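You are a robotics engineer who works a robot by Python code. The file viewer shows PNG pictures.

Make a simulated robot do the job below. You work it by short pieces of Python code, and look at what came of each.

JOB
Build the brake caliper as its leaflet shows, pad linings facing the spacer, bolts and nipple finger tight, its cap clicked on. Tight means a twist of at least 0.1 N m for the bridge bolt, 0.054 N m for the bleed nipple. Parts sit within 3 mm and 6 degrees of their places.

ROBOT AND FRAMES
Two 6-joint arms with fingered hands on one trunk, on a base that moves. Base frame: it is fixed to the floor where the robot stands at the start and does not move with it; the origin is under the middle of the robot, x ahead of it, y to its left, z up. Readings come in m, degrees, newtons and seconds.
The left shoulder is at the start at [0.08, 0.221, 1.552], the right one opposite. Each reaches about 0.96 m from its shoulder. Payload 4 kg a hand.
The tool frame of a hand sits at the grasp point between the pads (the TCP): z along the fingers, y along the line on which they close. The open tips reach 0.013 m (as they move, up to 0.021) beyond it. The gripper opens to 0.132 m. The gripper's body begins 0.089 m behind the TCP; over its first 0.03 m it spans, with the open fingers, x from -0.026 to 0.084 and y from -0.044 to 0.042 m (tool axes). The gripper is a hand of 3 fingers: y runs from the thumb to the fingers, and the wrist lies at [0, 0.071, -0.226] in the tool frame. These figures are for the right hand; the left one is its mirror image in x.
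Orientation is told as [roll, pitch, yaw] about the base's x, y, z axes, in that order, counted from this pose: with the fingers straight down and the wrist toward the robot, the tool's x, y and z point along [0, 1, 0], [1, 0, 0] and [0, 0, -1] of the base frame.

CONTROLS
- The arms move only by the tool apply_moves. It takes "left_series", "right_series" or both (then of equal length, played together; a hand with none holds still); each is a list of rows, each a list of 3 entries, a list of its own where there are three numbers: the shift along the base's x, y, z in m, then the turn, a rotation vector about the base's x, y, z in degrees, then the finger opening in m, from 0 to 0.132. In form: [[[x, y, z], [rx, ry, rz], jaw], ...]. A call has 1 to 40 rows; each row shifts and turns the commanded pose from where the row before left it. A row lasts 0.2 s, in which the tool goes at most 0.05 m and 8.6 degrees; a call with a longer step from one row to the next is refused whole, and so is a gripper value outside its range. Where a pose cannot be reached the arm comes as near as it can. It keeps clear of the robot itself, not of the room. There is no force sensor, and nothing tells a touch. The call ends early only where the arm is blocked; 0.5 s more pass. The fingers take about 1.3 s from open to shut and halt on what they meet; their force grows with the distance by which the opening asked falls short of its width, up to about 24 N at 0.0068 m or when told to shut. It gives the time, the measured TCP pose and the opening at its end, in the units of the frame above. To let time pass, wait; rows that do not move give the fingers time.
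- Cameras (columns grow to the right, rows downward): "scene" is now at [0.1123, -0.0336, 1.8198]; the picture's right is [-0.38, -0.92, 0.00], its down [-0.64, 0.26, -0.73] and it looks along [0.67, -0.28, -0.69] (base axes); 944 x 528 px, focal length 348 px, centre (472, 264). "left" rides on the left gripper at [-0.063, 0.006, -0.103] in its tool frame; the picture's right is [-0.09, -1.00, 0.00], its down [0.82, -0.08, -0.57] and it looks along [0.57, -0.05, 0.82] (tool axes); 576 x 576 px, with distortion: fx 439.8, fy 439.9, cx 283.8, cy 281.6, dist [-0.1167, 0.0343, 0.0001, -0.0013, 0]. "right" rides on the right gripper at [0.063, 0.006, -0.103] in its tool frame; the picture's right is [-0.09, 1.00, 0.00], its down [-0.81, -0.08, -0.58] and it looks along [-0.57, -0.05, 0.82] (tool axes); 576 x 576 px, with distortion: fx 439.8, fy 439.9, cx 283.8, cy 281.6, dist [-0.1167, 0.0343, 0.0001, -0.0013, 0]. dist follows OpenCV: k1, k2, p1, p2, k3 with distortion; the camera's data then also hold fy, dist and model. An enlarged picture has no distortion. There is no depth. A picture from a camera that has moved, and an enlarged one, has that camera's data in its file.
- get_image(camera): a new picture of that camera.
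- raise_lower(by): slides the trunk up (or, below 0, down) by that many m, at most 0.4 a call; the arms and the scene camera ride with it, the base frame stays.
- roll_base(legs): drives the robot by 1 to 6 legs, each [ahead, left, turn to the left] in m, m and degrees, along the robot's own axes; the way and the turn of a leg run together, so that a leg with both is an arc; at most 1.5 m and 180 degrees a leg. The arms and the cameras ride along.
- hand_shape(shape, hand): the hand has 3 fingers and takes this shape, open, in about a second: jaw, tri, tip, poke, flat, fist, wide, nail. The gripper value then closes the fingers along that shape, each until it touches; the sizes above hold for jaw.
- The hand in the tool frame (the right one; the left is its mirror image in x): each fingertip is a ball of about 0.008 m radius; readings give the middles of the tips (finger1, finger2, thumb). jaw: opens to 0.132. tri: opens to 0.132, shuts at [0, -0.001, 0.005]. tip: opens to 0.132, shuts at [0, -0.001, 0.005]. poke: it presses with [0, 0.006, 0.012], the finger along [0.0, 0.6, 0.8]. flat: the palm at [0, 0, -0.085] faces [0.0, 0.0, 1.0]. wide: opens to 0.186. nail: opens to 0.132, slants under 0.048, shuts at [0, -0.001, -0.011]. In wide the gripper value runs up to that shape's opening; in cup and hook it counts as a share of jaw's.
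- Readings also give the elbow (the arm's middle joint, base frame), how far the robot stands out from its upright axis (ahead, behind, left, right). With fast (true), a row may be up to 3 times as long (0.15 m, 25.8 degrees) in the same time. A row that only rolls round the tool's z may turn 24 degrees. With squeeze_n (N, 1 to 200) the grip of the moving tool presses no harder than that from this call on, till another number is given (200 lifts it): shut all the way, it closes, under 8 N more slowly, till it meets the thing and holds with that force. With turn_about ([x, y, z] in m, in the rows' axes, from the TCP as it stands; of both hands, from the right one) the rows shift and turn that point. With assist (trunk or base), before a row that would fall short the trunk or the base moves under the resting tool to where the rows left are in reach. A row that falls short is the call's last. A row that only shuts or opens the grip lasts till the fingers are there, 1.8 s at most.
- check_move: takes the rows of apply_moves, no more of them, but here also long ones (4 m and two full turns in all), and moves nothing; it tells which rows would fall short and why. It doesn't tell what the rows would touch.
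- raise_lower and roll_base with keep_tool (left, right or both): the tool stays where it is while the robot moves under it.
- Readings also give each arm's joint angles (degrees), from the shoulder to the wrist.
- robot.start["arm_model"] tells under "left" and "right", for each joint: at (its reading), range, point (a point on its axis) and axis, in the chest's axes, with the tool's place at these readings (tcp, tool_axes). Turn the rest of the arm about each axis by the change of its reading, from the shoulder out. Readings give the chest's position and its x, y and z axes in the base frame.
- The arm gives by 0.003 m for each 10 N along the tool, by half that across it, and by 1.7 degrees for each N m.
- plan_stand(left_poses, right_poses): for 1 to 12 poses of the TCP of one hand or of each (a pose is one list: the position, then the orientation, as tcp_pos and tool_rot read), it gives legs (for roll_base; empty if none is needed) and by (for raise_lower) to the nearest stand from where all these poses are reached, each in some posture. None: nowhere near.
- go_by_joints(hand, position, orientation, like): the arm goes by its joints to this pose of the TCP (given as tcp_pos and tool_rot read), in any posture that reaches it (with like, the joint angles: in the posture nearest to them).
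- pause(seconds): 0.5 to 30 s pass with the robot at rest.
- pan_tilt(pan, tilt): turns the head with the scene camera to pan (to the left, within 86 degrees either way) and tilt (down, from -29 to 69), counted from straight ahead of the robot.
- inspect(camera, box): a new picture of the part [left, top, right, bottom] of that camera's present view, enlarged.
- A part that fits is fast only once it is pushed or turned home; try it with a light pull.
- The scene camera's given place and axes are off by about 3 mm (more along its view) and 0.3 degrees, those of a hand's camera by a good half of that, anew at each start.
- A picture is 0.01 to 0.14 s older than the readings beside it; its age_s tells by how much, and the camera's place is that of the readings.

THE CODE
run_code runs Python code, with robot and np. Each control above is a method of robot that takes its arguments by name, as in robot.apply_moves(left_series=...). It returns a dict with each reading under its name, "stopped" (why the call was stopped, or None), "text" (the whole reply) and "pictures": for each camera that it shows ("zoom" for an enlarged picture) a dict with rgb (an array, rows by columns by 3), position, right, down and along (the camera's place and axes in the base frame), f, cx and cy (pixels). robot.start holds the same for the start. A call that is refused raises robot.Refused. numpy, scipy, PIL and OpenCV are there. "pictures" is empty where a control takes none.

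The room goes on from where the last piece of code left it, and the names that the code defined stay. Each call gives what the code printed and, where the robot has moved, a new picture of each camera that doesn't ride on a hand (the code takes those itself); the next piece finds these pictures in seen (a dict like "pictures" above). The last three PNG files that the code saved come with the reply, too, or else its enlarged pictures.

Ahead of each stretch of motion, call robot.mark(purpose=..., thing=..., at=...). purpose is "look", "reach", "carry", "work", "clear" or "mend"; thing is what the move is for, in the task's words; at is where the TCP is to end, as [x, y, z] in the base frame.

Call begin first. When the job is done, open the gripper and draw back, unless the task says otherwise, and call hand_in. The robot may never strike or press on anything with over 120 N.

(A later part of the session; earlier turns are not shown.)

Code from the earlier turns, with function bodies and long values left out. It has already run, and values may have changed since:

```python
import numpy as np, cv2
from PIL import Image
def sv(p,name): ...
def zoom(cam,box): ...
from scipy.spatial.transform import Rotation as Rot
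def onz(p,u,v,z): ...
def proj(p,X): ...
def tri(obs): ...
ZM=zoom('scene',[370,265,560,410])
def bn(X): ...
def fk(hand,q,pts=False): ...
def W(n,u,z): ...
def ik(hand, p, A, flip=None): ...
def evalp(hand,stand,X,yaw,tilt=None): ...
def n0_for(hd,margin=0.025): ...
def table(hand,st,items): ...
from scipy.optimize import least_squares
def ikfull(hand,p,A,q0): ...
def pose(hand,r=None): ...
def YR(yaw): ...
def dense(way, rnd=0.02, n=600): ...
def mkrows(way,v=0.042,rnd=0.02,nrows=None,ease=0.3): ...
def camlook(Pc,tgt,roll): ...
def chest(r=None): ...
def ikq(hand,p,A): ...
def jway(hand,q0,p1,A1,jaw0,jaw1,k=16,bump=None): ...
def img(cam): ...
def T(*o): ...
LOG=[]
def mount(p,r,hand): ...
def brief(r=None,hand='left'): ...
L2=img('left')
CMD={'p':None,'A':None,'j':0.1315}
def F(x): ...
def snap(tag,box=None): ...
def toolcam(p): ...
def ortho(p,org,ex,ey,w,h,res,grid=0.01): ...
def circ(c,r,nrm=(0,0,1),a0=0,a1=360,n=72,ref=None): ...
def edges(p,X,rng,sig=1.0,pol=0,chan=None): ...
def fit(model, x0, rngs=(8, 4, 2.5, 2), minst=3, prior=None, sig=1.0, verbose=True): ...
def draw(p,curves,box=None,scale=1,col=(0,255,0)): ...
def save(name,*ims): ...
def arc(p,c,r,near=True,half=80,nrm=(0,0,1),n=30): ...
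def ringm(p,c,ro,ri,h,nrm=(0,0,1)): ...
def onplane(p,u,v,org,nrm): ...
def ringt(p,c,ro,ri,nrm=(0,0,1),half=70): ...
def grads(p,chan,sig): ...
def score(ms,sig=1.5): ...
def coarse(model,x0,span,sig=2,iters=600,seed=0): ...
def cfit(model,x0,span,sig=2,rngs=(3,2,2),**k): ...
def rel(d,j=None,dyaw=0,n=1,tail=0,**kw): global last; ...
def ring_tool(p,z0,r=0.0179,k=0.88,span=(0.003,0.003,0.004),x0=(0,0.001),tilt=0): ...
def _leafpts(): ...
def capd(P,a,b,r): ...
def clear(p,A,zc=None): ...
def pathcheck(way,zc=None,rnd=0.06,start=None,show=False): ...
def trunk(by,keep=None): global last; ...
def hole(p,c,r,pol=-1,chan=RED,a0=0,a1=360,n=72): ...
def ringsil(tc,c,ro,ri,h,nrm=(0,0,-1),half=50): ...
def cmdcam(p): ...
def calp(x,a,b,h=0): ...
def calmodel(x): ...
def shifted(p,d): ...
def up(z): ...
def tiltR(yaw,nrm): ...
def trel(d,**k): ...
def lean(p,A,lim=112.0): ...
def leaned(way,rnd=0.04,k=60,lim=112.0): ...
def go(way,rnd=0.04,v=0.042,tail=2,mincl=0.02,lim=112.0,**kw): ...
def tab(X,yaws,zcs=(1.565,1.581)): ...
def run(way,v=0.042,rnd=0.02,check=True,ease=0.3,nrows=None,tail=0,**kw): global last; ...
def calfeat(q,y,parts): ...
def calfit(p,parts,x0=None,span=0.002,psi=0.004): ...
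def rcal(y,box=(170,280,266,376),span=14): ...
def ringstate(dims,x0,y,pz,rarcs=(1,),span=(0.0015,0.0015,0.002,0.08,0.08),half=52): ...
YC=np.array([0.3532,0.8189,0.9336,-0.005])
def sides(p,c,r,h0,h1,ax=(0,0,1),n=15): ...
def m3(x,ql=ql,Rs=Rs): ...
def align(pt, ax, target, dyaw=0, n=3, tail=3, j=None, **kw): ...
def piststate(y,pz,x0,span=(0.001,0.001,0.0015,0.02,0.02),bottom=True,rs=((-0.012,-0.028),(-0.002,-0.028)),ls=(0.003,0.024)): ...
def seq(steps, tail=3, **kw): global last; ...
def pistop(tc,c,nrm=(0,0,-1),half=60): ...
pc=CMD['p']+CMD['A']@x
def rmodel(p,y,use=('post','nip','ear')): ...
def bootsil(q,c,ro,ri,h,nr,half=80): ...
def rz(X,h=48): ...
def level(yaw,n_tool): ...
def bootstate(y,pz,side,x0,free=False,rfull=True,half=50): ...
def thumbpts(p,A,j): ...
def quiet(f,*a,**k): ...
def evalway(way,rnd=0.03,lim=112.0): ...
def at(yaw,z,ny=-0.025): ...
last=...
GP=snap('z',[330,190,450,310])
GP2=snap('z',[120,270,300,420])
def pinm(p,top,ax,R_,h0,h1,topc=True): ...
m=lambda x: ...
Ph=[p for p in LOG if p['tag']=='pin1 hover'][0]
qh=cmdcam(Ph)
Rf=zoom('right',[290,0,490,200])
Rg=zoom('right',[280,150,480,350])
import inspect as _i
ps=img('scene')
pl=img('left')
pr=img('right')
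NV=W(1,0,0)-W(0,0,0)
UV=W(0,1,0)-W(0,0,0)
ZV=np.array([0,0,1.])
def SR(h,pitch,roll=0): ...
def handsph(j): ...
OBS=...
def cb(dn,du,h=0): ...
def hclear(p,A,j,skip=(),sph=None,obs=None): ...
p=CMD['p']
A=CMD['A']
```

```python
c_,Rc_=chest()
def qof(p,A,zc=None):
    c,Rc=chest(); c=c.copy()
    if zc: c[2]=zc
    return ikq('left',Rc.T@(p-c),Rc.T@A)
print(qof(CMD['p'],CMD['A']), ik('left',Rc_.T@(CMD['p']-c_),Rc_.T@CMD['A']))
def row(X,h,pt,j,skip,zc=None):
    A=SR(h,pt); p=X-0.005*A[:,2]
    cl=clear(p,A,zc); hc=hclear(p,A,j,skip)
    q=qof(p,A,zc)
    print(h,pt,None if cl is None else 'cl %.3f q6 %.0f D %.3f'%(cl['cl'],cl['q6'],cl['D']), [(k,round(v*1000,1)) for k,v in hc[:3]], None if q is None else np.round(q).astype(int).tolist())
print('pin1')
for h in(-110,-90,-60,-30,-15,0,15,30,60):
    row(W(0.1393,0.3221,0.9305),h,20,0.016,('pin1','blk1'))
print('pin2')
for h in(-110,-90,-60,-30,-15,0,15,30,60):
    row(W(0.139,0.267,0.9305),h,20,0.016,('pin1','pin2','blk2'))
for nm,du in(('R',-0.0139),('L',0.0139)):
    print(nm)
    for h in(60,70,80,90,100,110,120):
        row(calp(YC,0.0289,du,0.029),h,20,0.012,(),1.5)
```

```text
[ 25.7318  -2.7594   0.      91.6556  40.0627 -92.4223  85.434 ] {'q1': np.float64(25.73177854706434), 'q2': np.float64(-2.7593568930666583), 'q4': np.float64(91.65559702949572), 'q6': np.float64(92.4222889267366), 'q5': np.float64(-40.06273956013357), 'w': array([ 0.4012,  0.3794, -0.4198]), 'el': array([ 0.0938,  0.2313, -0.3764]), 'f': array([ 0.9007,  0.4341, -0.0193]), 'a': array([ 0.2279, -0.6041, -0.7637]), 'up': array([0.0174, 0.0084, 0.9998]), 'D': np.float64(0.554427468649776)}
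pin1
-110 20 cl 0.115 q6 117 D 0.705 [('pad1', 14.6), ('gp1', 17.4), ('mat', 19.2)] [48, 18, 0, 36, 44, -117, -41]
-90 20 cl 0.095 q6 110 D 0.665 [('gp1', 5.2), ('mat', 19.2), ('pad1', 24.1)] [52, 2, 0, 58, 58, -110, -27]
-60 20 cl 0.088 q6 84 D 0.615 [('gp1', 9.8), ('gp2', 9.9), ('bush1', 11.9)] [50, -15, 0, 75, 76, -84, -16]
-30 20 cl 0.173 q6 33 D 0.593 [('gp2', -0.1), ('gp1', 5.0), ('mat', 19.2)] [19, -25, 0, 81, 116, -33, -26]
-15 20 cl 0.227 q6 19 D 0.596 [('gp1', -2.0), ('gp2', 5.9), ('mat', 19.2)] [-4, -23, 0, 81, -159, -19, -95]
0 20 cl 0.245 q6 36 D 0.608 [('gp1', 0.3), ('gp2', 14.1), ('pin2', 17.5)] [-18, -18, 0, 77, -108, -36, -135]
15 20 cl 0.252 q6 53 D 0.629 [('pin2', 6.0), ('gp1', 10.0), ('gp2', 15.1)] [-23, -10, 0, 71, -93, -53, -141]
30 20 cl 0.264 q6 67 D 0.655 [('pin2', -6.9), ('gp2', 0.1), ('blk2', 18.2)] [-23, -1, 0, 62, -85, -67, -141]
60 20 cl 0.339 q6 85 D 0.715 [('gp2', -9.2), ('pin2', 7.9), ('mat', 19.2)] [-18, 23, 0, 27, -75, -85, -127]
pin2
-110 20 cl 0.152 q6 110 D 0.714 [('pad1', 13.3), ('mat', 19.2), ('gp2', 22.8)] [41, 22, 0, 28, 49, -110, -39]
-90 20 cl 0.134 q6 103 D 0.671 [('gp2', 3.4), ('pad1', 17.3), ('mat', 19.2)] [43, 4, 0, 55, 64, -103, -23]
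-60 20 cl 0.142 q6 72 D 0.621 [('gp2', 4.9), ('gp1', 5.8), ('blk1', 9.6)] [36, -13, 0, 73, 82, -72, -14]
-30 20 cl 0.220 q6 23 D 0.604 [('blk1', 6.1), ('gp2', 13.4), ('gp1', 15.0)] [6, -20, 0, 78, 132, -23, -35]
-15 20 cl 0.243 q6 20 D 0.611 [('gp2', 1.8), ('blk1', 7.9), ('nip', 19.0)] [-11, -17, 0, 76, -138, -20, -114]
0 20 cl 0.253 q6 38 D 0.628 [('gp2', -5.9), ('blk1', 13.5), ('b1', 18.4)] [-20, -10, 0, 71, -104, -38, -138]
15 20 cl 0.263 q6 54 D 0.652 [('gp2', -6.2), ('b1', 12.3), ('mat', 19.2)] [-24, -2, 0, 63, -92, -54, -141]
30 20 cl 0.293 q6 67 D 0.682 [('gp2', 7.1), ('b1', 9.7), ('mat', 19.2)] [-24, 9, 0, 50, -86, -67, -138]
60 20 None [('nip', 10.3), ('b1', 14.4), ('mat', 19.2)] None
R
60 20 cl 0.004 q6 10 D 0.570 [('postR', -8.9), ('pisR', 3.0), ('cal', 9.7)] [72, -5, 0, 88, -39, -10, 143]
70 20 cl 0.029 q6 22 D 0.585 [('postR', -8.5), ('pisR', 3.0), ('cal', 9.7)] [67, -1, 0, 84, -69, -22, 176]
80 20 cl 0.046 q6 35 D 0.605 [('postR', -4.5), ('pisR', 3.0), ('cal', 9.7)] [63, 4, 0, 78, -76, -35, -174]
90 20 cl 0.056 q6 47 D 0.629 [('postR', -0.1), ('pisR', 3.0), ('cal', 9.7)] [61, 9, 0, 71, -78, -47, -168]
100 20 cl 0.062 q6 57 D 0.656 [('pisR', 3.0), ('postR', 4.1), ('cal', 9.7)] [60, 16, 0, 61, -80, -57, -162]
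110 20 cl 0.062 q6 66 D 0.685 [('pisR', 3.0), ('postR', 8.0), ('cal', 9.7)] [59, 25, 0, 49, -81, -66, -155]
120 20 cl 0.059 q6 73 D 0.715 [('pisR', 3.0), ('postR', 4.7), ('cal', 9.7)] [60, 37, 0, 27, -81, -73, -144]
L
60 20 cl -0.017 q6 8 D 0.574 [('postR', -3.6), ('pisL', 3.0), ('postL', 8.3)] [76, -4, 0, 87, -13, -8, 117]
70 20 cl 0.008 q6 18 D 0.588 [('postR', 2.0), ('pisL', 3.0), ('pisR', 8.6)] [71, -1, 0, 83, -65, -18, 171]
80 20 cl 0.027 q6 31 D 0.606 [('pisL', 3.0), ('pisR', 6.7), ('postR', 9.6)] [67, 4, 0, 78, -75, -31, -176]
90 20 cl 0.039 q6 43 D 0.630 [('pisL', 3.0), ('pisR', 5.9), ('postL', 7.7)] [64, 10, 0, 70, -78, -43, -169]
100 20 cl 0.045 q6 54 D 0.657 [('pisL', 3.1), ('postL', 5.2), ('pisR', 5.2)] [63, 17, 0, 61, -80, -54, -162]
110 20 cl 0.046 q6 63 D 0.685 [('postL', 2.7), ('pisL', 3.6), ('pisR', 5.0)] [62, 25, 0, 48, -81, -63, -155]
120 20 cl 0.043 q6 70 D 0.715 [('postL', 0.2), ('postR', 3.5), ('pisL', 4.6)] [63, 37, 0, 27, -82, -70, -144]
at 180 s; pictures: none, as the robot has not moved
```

```python
pl=img('left'); 
PN1=W(0.1393,0.3221,0.9452)
pc=cmdcam(pl)
print(proj(pc,PN1), proj(pl,PN1))
print('pin in tool', CMD['A'].T@(PN1-CMD['p']))
print(np.abs(SR(-39.5,90)-CMD['A']).max())
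for h in(-70,-65,-60,-55,-50):
  for pt in(15,18):
    row(W(0.1393,0.3221,0.931),h,pt,0.016,('pin1',))
def swing(h1,pt1,zc1,j,k=8):
    way=[]
    c0=CMD['p']+0.005*CMD['A'][:,2]; c1=W(0.1393,0.3221,zc1)
    for t in np.linspace(0,1,k+1)[1:]:
        A=SR(-39.5+(h1+39.5)*t,90+(pt1-90)*t); c=c0+(c1-c0)*t
        way.append((c-0.005*A[:,2],A,j))
    return way
for p,A,j in swing(-60,17,0.9335,0.018):
    cl=clear(p,A); print(np.round(bn(p),4),'cl %.3f'%cl['cl'],np.round(qof(p,A)).astype(int),[(k,round(v*1000,1)) for k,v in hclear(p,A,j)[:3]])
```

```text
Traceback (most recent call last):
  File "code120", line 3, in <module>
    pc=cmdcam(pl)
  File "code45", line 4, in cmdcam
    q={k:p[k] for k in p if k in ('f','fy','cx','cy','dist','rgb')}; A=p['cmdA']; M=np.array([p['right'],p['down'],p['along']]).T
                                                                       ~^^^^^^^^
KeyError: 'cmdA'
at 180 s; pictures: none, as the robot has not moved
```

```python
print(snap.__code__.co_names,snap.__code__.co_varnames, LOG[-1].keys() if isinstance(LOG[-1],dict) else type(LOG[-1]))
o=snap('s0'); print(type(o), (o.keys() if isinstance(o,dict) else len(o)))
PN1=W(0.1393,0.3221,0.9452)
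print('pin in tool', CMD['A'].T@(PN1-CMD['p']))
print(np.abs(SR(-39.5,90)-CMD['A']).max())
for h in(-70,-65,-60,-55,-50):
  for pt in(15,18):
    row(W(0.1393,0.3221,0.931),h,pt,0.016,('pin1',))
def swing(h1,pt1,zc1,j,k=8):
    way=[]
    c0=CMD['p']+0.005*CMD['A'][:,2]; c1=W(0.1393,0.3221,zc1)
    for t in np.linspace(0,1,k+1)[1:]:
        A=SR(-39.5+(h1+39.5)*t,90+(pt1-90)*t); c=c0+(c1-c0)*t
        way.append((c-0.005*A[:,2],A,j))
    return way
for p,A,j in swing(-60,17,0.9335,0.018):
    cl=clear(p,A); print(np.round(bn(p),4),'cl %.3f'%cl['cl'],np.round(qof(p,A)).astype(int),[(k,round(v*1000,1)) for k,v in hclear(p,A,j)[:3]])
```

```text
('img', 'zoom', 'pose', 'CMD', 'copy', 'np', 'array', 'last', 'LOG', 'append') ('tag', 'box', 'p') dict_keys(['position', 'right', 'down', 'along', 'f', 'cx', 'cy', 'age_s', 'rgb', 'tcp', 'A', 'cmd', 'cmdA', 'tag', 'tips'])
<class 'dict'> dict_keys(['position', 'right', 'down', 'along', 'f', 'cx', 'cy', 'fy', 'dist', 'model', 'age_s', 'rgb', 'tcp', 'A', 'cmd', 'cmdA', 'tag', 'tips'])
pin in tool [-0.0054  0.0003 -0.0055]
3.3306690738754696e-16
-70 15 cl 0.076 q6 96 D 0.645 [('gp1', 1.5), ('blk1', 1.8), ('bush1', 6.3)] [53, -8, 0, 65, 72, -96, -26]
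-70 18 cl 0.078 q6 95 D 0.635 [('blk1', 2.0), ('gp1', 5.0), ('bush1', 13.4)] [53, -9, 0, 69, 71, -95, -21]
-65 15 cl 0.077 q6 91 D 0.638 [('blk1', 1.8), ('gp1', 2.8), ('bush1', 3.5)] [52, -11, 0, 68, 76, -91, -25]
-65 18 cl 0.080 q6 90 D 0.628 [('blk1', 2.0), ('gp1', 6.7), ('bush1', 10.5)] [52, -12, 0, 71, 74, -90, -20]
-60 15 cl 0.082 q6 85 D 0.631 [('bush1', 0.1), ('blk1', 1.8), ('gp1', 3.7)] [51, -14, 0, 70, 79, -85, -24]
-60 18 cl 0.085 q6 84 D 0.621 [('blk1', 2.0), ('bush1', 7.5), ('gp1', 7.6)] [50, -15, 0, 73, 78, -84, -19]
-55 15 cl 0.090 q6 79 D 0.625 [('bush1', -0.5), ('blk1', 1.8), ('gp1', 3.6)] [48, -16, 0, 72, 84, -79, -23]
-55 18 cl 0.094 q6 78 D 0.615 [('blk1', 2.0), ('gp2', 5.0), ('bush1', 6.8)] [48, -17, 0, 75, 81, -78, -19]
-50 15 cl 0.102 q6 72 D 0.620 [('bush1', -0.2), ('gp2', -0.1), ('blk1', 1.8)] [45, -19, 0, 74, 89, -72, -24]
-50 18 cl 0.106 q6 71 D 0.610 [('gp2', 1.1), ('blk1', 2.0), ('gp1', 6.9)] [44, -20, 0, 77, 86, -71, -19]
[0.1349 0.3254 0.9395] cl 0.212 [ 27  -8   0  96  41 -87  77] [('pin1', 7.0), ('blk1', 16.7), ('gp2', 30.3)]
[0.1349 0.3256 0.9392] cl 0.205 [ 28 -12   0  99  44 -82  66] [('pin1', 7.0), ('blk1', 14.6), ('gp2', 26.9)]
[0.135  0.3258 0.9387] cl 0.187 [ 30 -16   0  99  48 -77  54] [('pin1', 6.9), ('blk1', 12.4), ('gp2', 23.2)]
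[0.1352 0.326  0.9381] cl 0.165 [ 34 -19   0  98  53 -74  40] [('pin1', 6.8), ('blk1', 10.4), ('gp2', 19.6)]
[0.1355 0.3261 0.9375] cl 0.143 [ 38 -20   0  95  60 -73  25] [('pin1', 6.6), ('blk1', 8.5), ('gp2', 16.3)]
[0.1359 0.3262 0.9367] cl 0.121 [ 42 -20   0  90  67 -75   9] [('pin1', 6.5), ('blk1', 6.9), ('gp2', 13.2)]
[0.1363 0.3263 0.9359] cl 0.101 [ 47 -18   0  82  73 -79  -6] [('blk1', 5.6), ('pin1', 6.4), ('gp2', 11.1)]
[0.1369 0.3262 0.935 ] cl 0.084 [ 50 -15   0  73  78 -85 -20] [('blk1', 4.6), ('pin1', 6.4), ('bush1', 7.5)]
at 180 s; pictures: none, as the robot has not moved
```

```python
pr=zoom('right',[40,70,360,290])
im=pr['rgb'].copy()
S=handsph(0.016)
for s in S[::1]:
    X=CMD['p']+CMD['A']@s[:3]; uv=np.ravel(proj(pr,X)); dd=(X-np.array(pr['position']))@np.array(pr['along'])
    cv2.circle(im,(int(uv[0]),int(uv[1])),int(s[3]/dd*pr['f']),(0,255,0),1)
Image.fromarray(im).save('a.png')
```

```text
at 180 s; pictures: a.png
```

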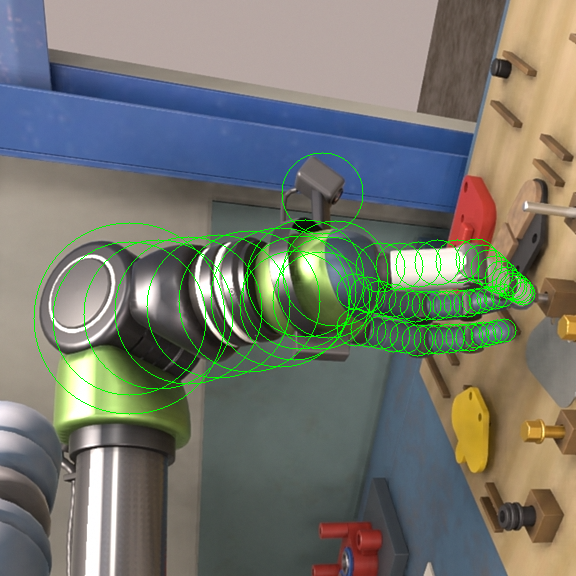

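```python
_hs=handsph
def handsph(j):
    S=_hs(j).tolist()
    for y in np.linspace(-0.041,0.039,11):
        for z in np.linspace(-0.092,-0.135,5): S.append([0.024,y,z,0.003])
    return np.array(S)
zl=zoom('left',[90,300,330,500]); sv(zl,'a.png')
zr=zoom('right',[300,150,420,330]); sv(zr,'b.png')
for h in(-75,-70,-65,-60,-55):
  for pt in(19,22):
    row(W(0.1393,0.3221,0.931),h,pt,0.016,('pin1','blk1'))
```

```text
-75 19 cl 0.082 q6 99 D 0.640 [('gp1', 5.7), ('bush1', 17.7), ('mat', 19.7)] [53, -7, 0, 67, 67, -99, -22]
-75 22 cl 0.085 q6 99 D 0.630 [('gp1', 9.1), ('mat', 19.9), ('gp2', 23.8)] [52, -8, 0, 70, 66, -99, -18]
-70 19 cl 0.079 q6 95 D 0.632 [('gp1', 6.2), ('bush1', 15.7), ('gp2', 19.3)] [53, -10, 0, 70, 70, -95, -20]
-70 22 cl 0.083 q6 94 D 0.622 [('gp1', 9.7), ('gp2', 19.4), ('mat', 19.9)] [52, -11, 0, 73, 69, -94, -16]
-65 19 cl 0.081 q6 90 D 0.624 [('gp1', 7.2), ('bush1', 12.9), ('gp2', 14.7)] [52, -13, 0, 72, 74, -90, -19]
-65 22 cl 0.085 q6 89 D 0.615 [('gp1', 10.1), ('gp2', 15.0), ('mat', 19.9)] [51, -13, 0, 75, 72, -89, -15]
-60 19 cl 0.086 q6 84 D 0.618 [('gp1', 4.6), ('gp2', 9.9), ('bush1', 9.9)] [50, -15, 0, 74, 77, -84, -18]
-60 22 cl 0.090 q6 83 D 0.608 [('gp1', 8.3), ('gp2', 10.5), ('bush1', 17.3)] [49, -16, 0, 77, 75, -83, -13]
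-55 19 cl 0.095 q6 78 D 0.612 [('gp1', 2.9), ('gp2', 5.3), ('bush1', 9.2)] [47, -18, 0, 76, 81, -78, -17]
-55 22 cl 0.099 q6 77 D 0.602 [('gp2', 6.3), ('gp1', 7.4), ('bush1', 16.5)] [47, -18, 0, 79, 78, -77, -12]
at 180 s; pictures: a.png, b.png
```

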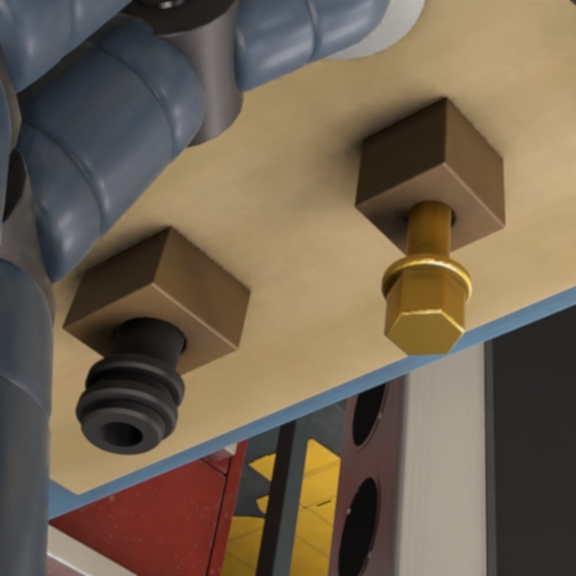

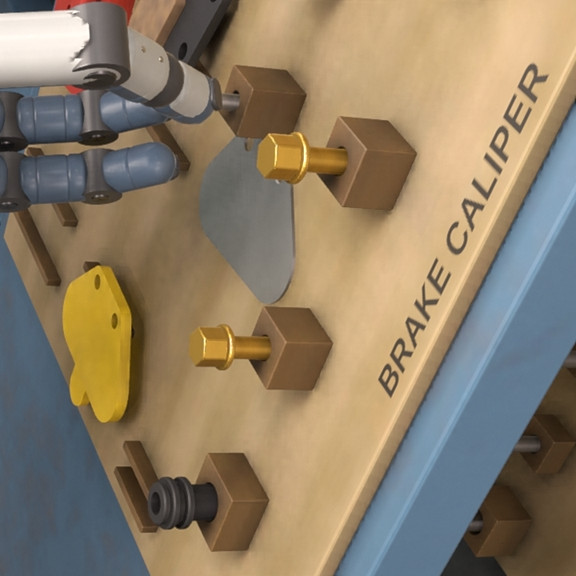

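```python
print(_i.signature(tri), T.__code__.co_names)
for nm,a,b in(('gp1',(425,333),(197,346)),('bush',(120,432),(157,502))):
    print(nm); print(T((zl,*a),(zr,*b)))
```

```text
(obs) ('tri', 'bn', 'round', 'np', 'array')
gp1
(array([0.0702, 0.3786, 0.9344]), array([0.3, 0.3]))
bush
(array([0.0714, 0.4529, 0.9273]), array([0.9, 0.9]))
at 180 s; pictures: none, as the robot has not moved
```

```python
way=swing(-66,20,0.9335,0.018,k=12)
print(min(hclear(p,A,j)[0][1] for p,A,j in way), hclear(*way[-1])[:4])
robot.mark(purpose='reach',thing='pad pin',at=way[-1][0].round(4).tolist())
run(way,rnd=0.004,nrows=14,tail=2)
P5=snap('pin1side'); sv(P5,'a.png')
P5z=snap('pin1sidez',[200,150,400,350]); sv(P5z,'b.png')
R5=rz(PN1,30); sv(R5,'c.png')
print(last['left_joint angles'],last['chest position'])
```

```text
0.0048579177211333265 [('blk1', 0.0048579177211333265), ('pin1', 0.006488419027900656), ('gp1', 0.010080650037857138), ('gp2', 0.016092869510771927)]
t 183.8 stopped None | tcp [0.136  0.3261 0.9365] rot [-70.1, 0.3, -16.4] open 0.0175 tips [[-0.0119, 0.0166, 0.0056], [0.0123, 0.0166, 0.0045], [-0.0002, -0.0185, 0.0044]] q [52.9, -13.0, 0.0, 74.0, 71.9, -91.6, -17.3] chest z 1.5863 {}
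   err mm (n,u,z) [-1.3 -0.3  1.3] rows 16
[52.9, -13.0, 0.0, 74.0, 71.9, -91.6, -17.3] [0.4766, 0.2487, 1.5863]
at 184 s; pictures: scene, a.png, b.png, c.png
```

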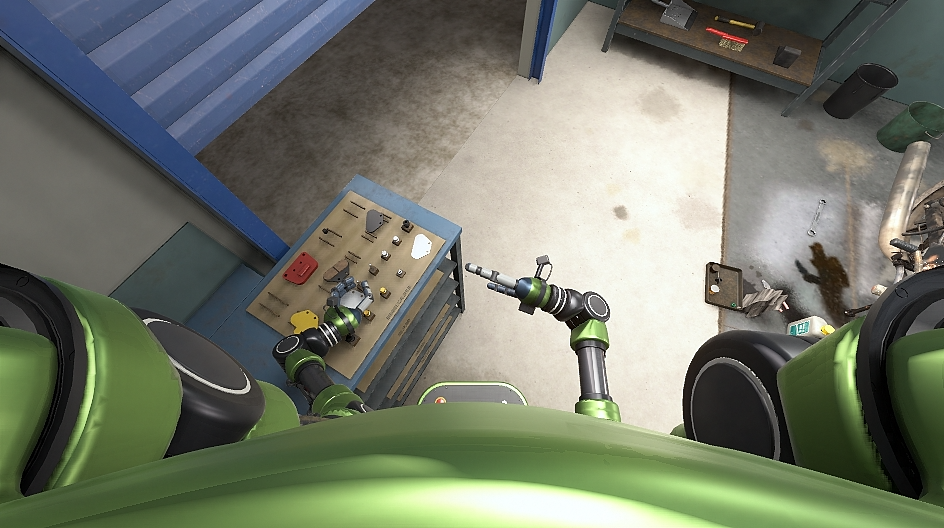

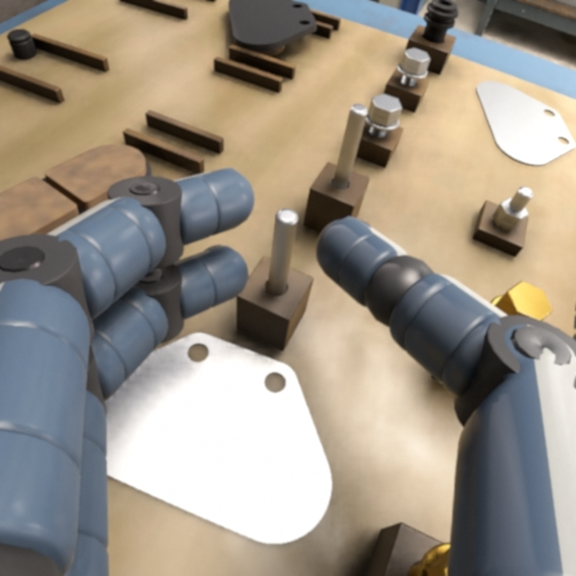

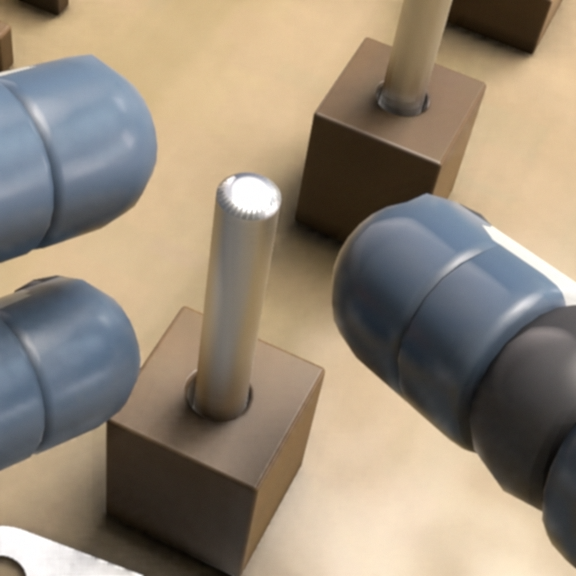

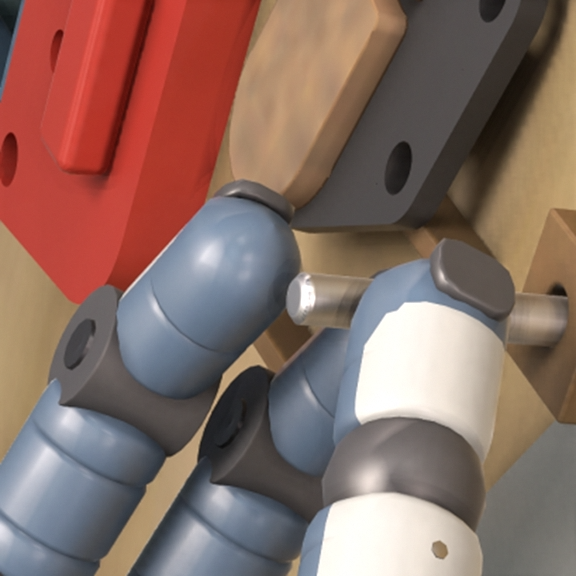

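```python
pc=cmdcam(P5z)
for nm,X in(('top',PN1),('blk',W(0.1393,0.3221,0.910))): print(nm,np.ravel(proj(pc,X)),np.ravel(proj(R5,X)))
print(T((pc,249,193),(R5,296,299)))
Xt=onz(pc,249,193,0.9452); Xb=onz(pc,220,393,0.910); print(bn(Xt),bn(Xb))
# solve top position with vertical pin of exposed length 0.0352
def res(x): return np.r_[np.ravel(proj(pc,x))-[249,193],np.ravel(proj(pc,x-[0,0,0.0352]))-[220,393]]
s=least_squares(res,PN1);print(bn(s.x),s.fun)
tc=toolcam(P5z)
for nm,t in zip(('up','low','th'),P5z['tips']): print(nm,np.ravel(proj(tc,np.array(t))), np.ravel(proj(R5,CMD['p']+CMD['A']@np.array(t))))
print('in tool',CMD['A'].T@(Xt-CMD['p']), CMD['A'].T@(s.x-CMD['p']))
dz=(Xt-np.array(pc['position']))@np.array(pc['along']); print('diam', 66/pc['f']*dz, dz, pc['f'])
```

```text
top [250.1272 171.7215] [293.9167 299.8626]
blk [220.3677 389.557 ] [563.3323 324.3205]
(array([0.1393, 0.3226, 0.9442]), array([0.9, 0.9]))
[0.1382 0.3245 0.9452] [0.1391 0.3225 0.91  ]
[0.1409 0.3173 0.9372] [-0.6429 -0.0885  0.7936  0.1093]
up [ 73.2518 125.2532] [249.3573 251.678 ]
low [ 68.2498 347.9775] [408.3717 345.5564]
th [425.6556 271.3318] [448.8696 323.4378]
in tool [-0.0101  0.     -0.0015] [-0.0052 -0.0005  0.0085]
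diam 0.005924052190680106 0.11172223881423529 1244.7
at 184 s; pictures: none, as the robot has not moved
```

```python
A=CMD['A'].copy(); p=CMD['p']+[0,0,-0.0032]
run([(p,A,0.012)],nrows=2,tail=1)
robot.mark(purpose='reach',thing='pad pin',at=p.round(4).tolist())
rel([0,0,0],j=0.002,n=1,tail=2,squeeze_n=14)
P6z=snap('pin1grip',[200,150,400,350]); sv(P6z,'b.png')
R6=rz(PN1,30); sv(R6,'c.png')
```

```text
t 184.9 stopped None | tcp [0.137  0.3267 0.9323] rot [-70.0, 0.3, -16.4] open 0.0127 tips [[-0.013, 0.0137, 0.0045], [0.0117, 0.0133, 0.0046], [0.0, -0.0147, 0.0038]] q [52.8, -12.6, 0.0, 72.9, 71.9, -91.3, -18.0] chest z 1.5863 {}
   err mm (n,u,z) [-0.4  0.3  0.3] rows 3
t 186.6 stopped None | tcp [0.1358 0.3277 0.9322] rot [-70.0, 0.4, -16.4] open 0.0002 tips [[-0.0117, 0.0077, 0.0045], [0.0116, 0.0051, 0.004], [-0.0007, -0.0027, 0.0013]] q [53.0, -12.7, 0.0, 73.0, 71.8, -91.5, -18.0] chest z 1.5857 {}
   err mm [-1.6  1.3  0.2]
at 187 s; pictures: scene, b.png, c.png
```

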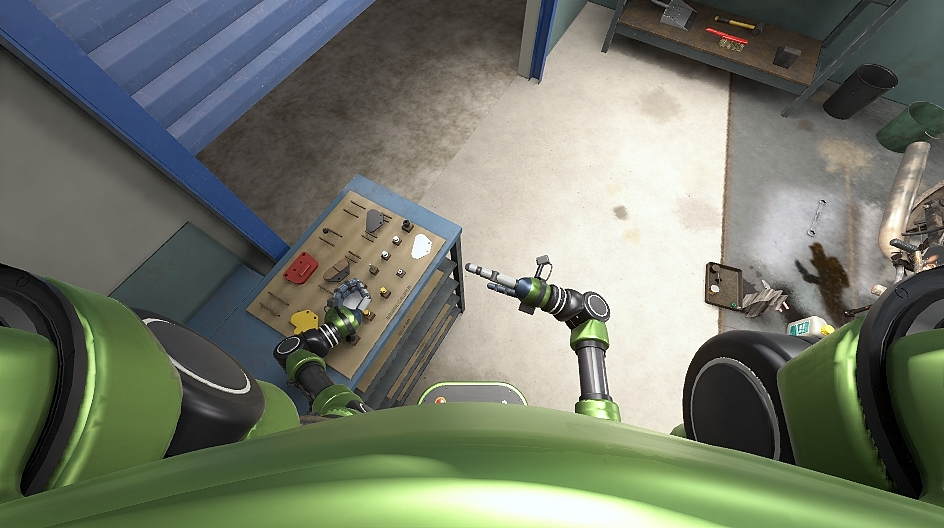

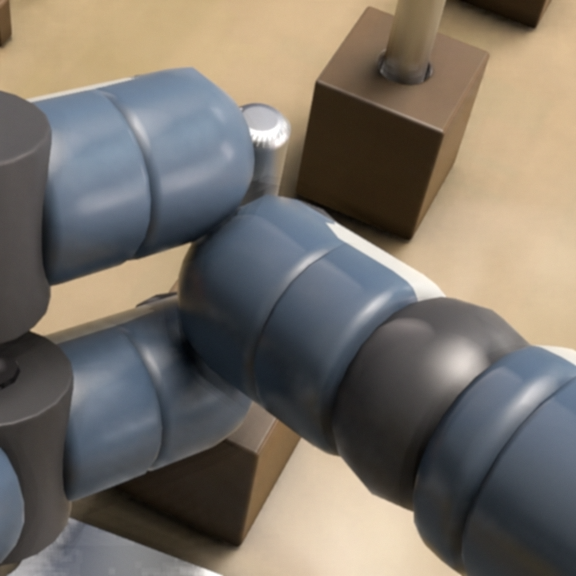

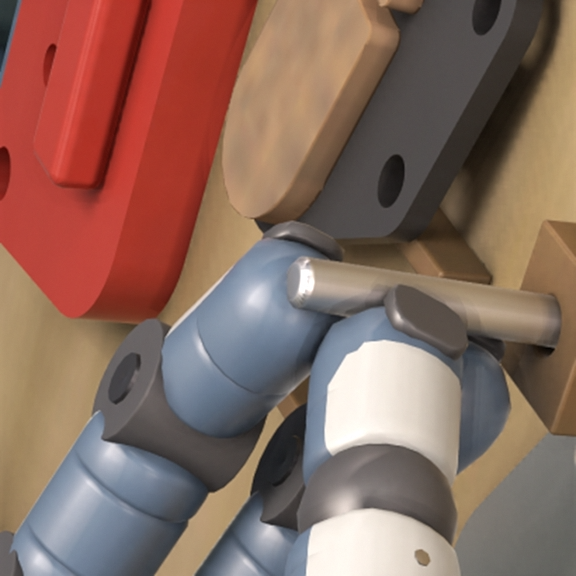

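```python
robot.mark(purpose='mend',thing='pad pin',at=CMD['p'].round(4).tolist())
for h,pt in((-66,20),(-68,18),(-70,17)):
    A=SR(h,pt); p=W(0.1391,0.3227,0.9303)-0.0035*A[:,2]; print(h,pt,[(k,round(v*1000,1)) for k,v in hclear(p,A,0.012,('pin1',))[:3]])
rel([0,0,0],j=0.013,n=1,tail=0)
A=SR(-68,18); p=W(0.1391,0.3227,0.9305)-0.0015*A[:,2]
run([(p,A,0.013)],nrows=2,tail=2)
P7z=snap('pin1side2',[200,150,400,350]); sv(P7z,'b.png')
R7=rz(PN1,30); sv(R7,'c.png')
```

```text
-66 20 [('blk1', 0.6), ('gp1', 7.2), ('bush1', 15.1)]
-68 18 [('blk1', 0.5), ('gp1', 4.9), ('bush1', 12.1)]
-70 17 [('blk1', 0.4), ('gp1', 3.1), ('bush1', 10.1)]
t 187.6 stopped None | tcp [0.1364 0.3261 0.9311] rot [-70.0, 0.3, -16.4] open 0.0138 tips [[-0.0124, 0.0141, 0.0048], [0.0117, 0.0139, 0.0046], [-0.0004, -0.0159, 0.0047]] q [52.8, -12.6, 0.0, 73.0, 71.9, -91.3, -18.0] chest z 1.5853 {}
   err mm [-1.  -0.3 -0.9]
t 188.6 stopped None | tcp [0.139  0.3244 0.9311] rot [-71.9, 0.1, -18.2] open 0.0132 tips [[-0.0123, 0.014, 0.0047], [0.0117, 0.0139, 0.0046], [-0.0004, -0.0159, 0.0047]] q [53.1, -10.6, 0.0, 69.6, 71.9, -93.2, -21.3] chest z 1.5853 {}
   err mm (n,u,z) [0.5 0.4 0.1] rows 4
at 189 s; pictures: scene, b.png, c.png
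```

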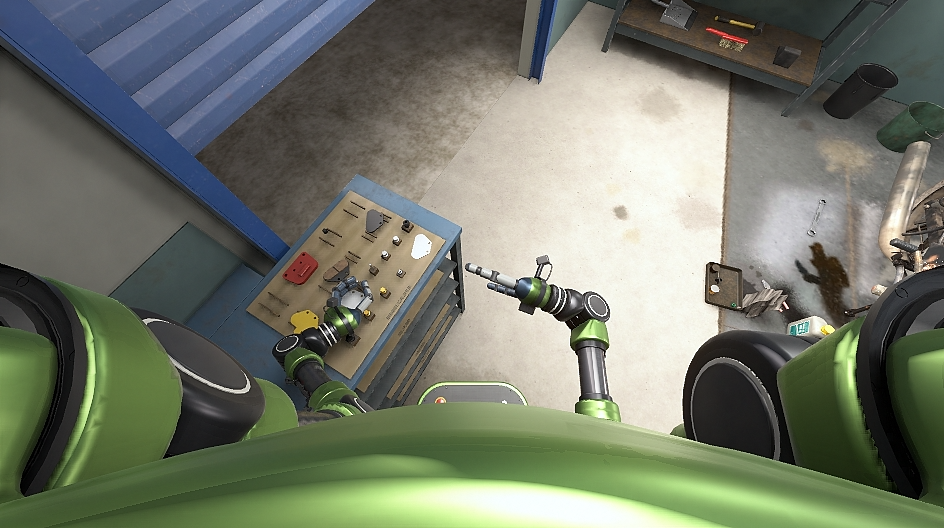

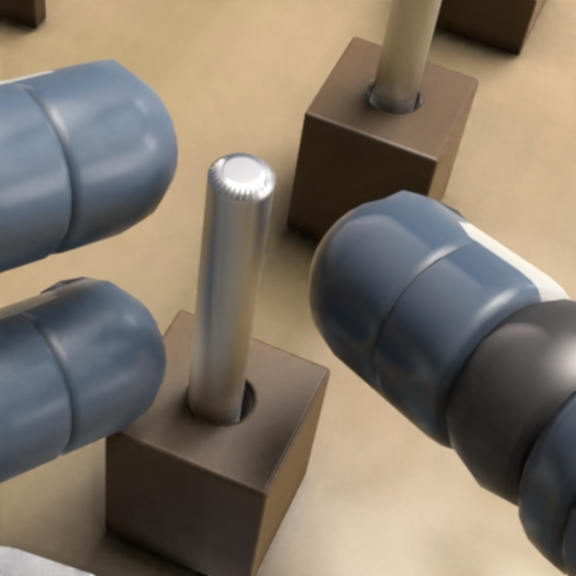

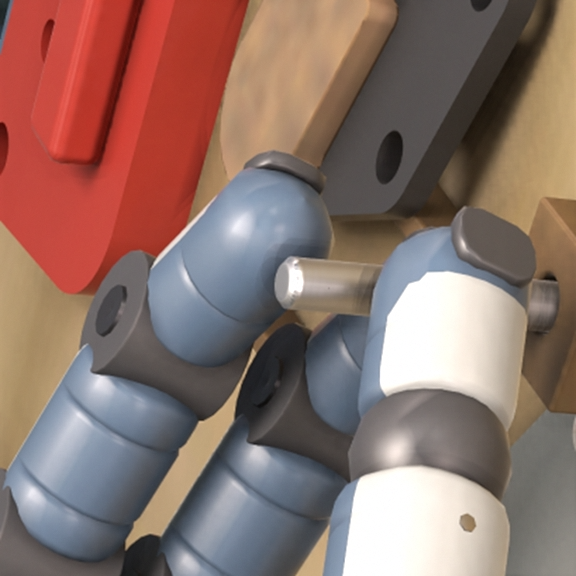

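```python
A=CMD['A'].copy(); fw=np.cos(np.radians(-68))*NV+np.sin(np.radians(-68))*UV
p=CMD['p']+0.0012*fw+0.0005*A[:,1]
run([(p,A,0.010)],nrows=1,tail=1)
rel([0,0,0],j=0.003,n=1,tail=2,squeeze_n=7)
P6z=snap('pin1grip',[200,150,400,350]); sv(P6z,'b.png')
R6=rz(PN1,30); sv(R6,'c.png')
```

```text
t 189.6 stopped None | tcp [0.1389 0.3239 0.93  ] rot [-71.9, 0.1, -18.2] open 0.0096 tips [[-0.0125, 0.0134, 0.0047], [0.0119, 0.0129, 0.0069], [-0.0001, -0.0141, 0.0039]] q [53.0, -10.4, 0.0, 69.3, 72.0, -93.1, -21.3] chest z 1.5853 {}
   err mm (n,u,z) [-0.6  0.8 -1. ] rows 2
t 191.1 stopped None | tcp [0.1389 0.3239 0.9299] rot [-71.9, 0.1, -18.2] open 0.0066 tips [[-0.0117, 0.0089, 0.004], [0.0111, 0.0087, 0.004], [0.0, -0.01, 0.0033]] q [53.0, -10.5, 0.0, 69.3, 72.0, -93.1, -21.3] chest z 1.5853 {}
   err mm [-0.6  0.8 -1.1]
at 191 s; pictures: scene, b.png, c.png
```

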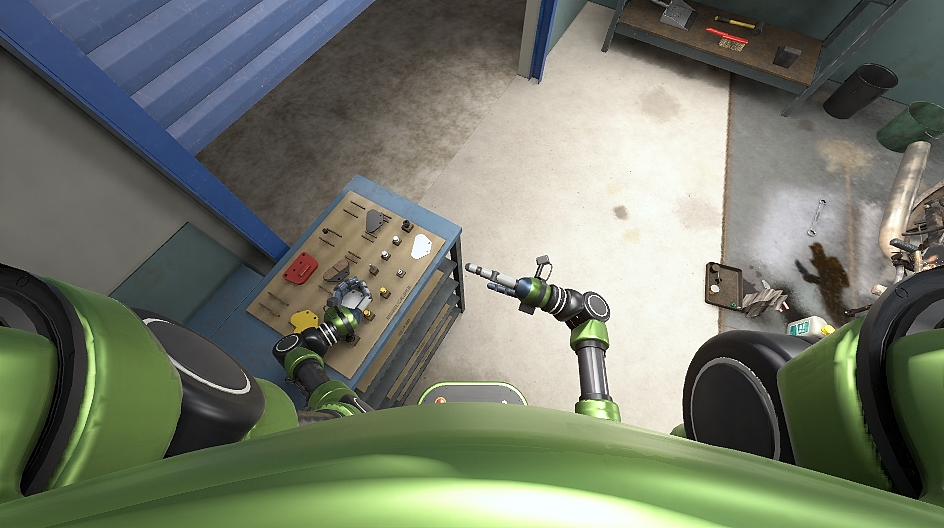

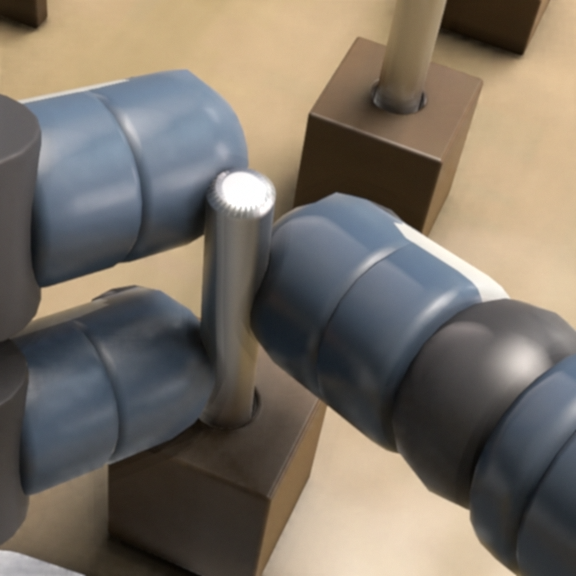

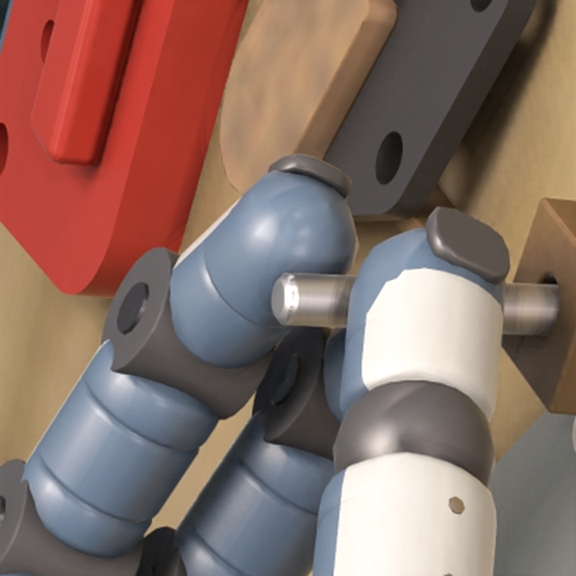

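```python
robot.mark(purpose='carry',thing='pad pin',at=(calp(YC,0.0289,-0.0139,0.03)).round(4).tolist())
rel([0,0,0.012],n=2,tail=1)
P8z=snap('pin1lift',[200,150,400,350]); sv(P8z,'b.png')
R8=rz(PN1,30); sv(R8,'c.png')
```

```text
t 192.0 stopped None | tcp [0.1387 0.3235 0.9432] rot [-71.8, 0.1, -18.2] open 0.0062 tips [[-0.0117, 0.0089, 0.004], [0.0121, 0.0082, 0.0047], [0.0, -0.01, 0.0033]] q [52.9, -11.9, 0.0, 73.3, 72.1, -93.8, -18.9] chest z 1.5853 {}
   err mm [-0.8  0.4  0.2]
at 192 s; pictures: scene, b.png, c.png
```

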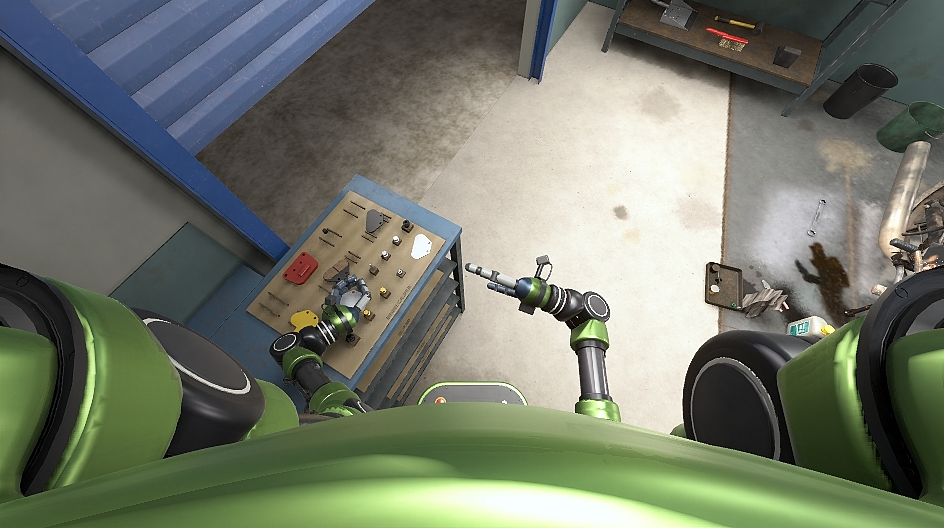

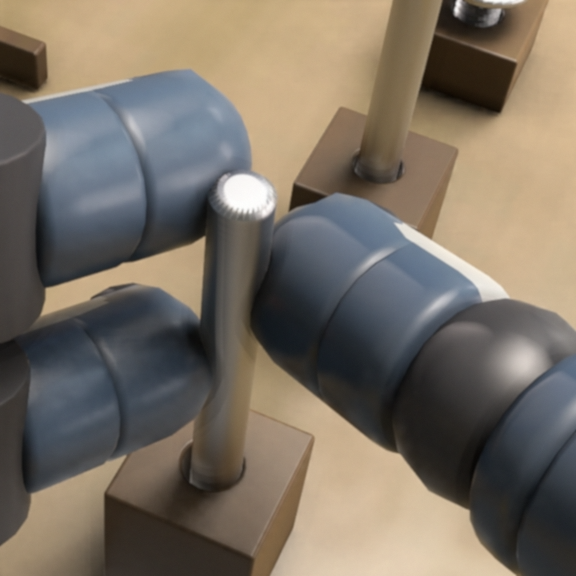

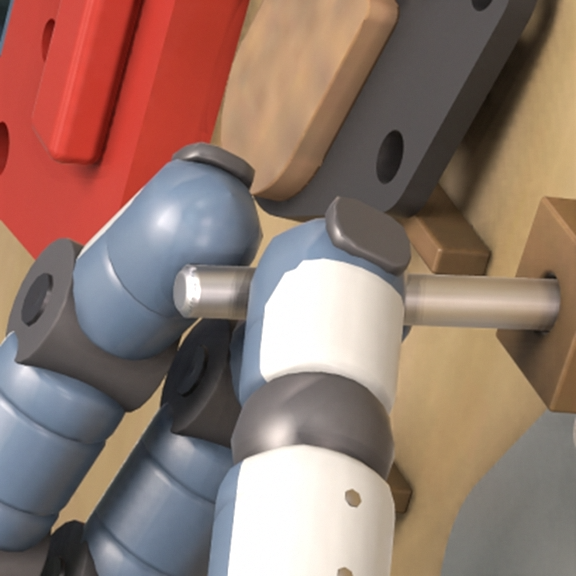

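```python
def flipq(q):
    q=np.array(q,float).copy(); q[4]=(q[4]+180+180)%360-180; q[5]=-q[5]; q[6]=(q[6]+180+180)%360-180; return q
def fkb(q):
    c,Rc=chest(); t,B=fk('left',q)[:2]; return c+Rc@t,Rc@B
q=qof(CMD['p'],CMD['A']); t,B=fkb(q); print(t-CMD['p'],np.abs(B-CMD['A']).max()); t,B=fkb(flipq(q)); print(t-CMD['p'],np.abs(B-CMD['A']).max())
def qpath(q0,q1,j0,j1,k=20,bump=0):
    out=[]
    for t in np.linspace(0,1,k+1)[1:]:
        p,A=fkb(q0+(q1-q0)*t); out.append((p+[0,0,bump*np.sin(np.pi*t)],A,j0+(j1-j0)*t))
    return out
HR=calp(YC,0.0289,-0.0139,0); HL=calp(YC,0.0289,0.0139,0)
pA=CMD['p']+[0,0,0.035]; q0=qof(pA,CMD['A'])
A1=SR(105,21); p1=HR+[0,0,0.116]-0.001*A1[:,2]; q1=flipq(qof(p1,A1)); print(q0,q1)
wy=qpath(q0,q1,0.003,0.003)
for p,A,j in wy[::2]+[wy[-1]]:
    cl=clear(p,A); print(np.round(bn(p),3),'pitch %.0f'%np.degrees(np.arcsin(-A[2,2])),'cl %.3f'%cl['cl'],[(k,round(v*1000)) for k,v in hclear(p,A,j,('pin1',))[:2]])
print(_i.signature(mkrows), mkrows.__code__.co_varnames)
```

```text
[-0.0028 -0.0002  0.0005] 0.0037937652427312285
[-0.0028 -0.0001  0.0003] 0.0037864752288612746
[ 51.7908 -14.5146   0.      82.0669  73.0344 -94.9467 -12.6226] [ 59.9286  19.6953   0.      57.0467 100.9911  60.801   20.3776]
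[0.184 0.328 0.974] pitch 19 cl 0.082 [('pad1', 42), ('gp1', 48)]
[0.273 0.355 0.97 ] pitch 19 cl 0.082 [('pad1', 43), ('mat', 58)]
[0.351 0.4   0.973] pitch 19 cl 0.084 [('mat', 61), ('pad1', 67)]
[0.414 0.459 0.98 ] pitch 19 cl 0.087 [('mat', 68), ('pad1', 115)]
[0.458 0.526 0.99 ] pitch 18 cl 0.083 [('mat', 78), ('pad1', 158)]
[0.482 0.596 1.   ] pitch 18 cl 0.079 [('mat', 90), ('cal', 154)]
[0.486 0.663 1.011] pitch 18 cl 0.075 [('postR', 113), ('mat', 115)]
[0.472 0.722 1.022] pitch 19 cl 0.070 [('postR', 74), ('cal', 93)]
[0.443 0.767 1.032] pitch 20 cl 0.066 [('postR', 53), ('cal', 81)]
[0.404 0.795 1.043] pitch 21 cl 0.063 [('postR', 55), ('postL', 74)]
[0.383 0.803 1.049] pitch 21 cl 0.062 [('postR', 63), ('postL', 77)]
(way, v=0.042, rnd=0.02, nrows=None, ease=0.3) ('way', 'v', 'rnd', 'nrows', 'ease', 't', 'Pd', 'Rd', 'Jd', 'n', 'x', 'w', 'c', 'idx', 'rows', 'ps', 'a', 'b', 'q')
at 192 s; pictures: none, as the robot has not moved
```

```python
def qway(pa,Aa,qa,pb,Ab,qb,j0,j1,k=20,bump=0):
    ta,Ba=fkb(qa); tb,Bb=fkb(qb); ea=pa-ta; eb=pb-tb
    ra=Rot.from_matrix(Aa@Ba.T).as_rotvec(); rb=Rot.from_matrix(Ab@Bb.T).as_rotvec()
    out=[]
    for t in np.linspace(0,1,k+1)[1:]:
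        p,A=fkb(qa+(qb-qa)*t)
        out.append((p+ea*(1-t)+eb*t+[0,0,bump*np.sin(np.pi*t)],Rot.from_rotvec(ra*(1-t)+rb*t).as_matrix()@A,j0+(j1-j0)*t))
    return out
wy=[(pA,CMD['A'],0.003)]+qway(pA,CMD['A'],q0,p1,A1,q1,0.003,0.003,bump=0.025)
run(wy,rnd=0.015,tail=2)
P9=snap('pin1hov'); sv(P9,'a.png')
P9z=snap('pin1hovz',[180,150,420,450]); sv(P9z,'b.png')
R9=rz(CMD['p']-[0,0,0.04],48); sv(R9,'c.png')
```

```text
NOT RUN: left hand would fall short: row 23, 24, 25, 26, 27, 28, 29, 30, 32 (row 23: joint 6 at its end (1 is at the shoulder); short by 0.024 m and 7.0 degrees; another posture of the arm reaches the last pose; with assist the robot looks for a place from which the rows are in reach)
left fingertips at the last pose, as now bent (base frame): [[1.2, -0.013, 1.06], [1.196, -0.019, 1.037], [1.214, -0.025, 1.049]]
at 192 s; pictures: scene, a.png, b.png, c.png
```

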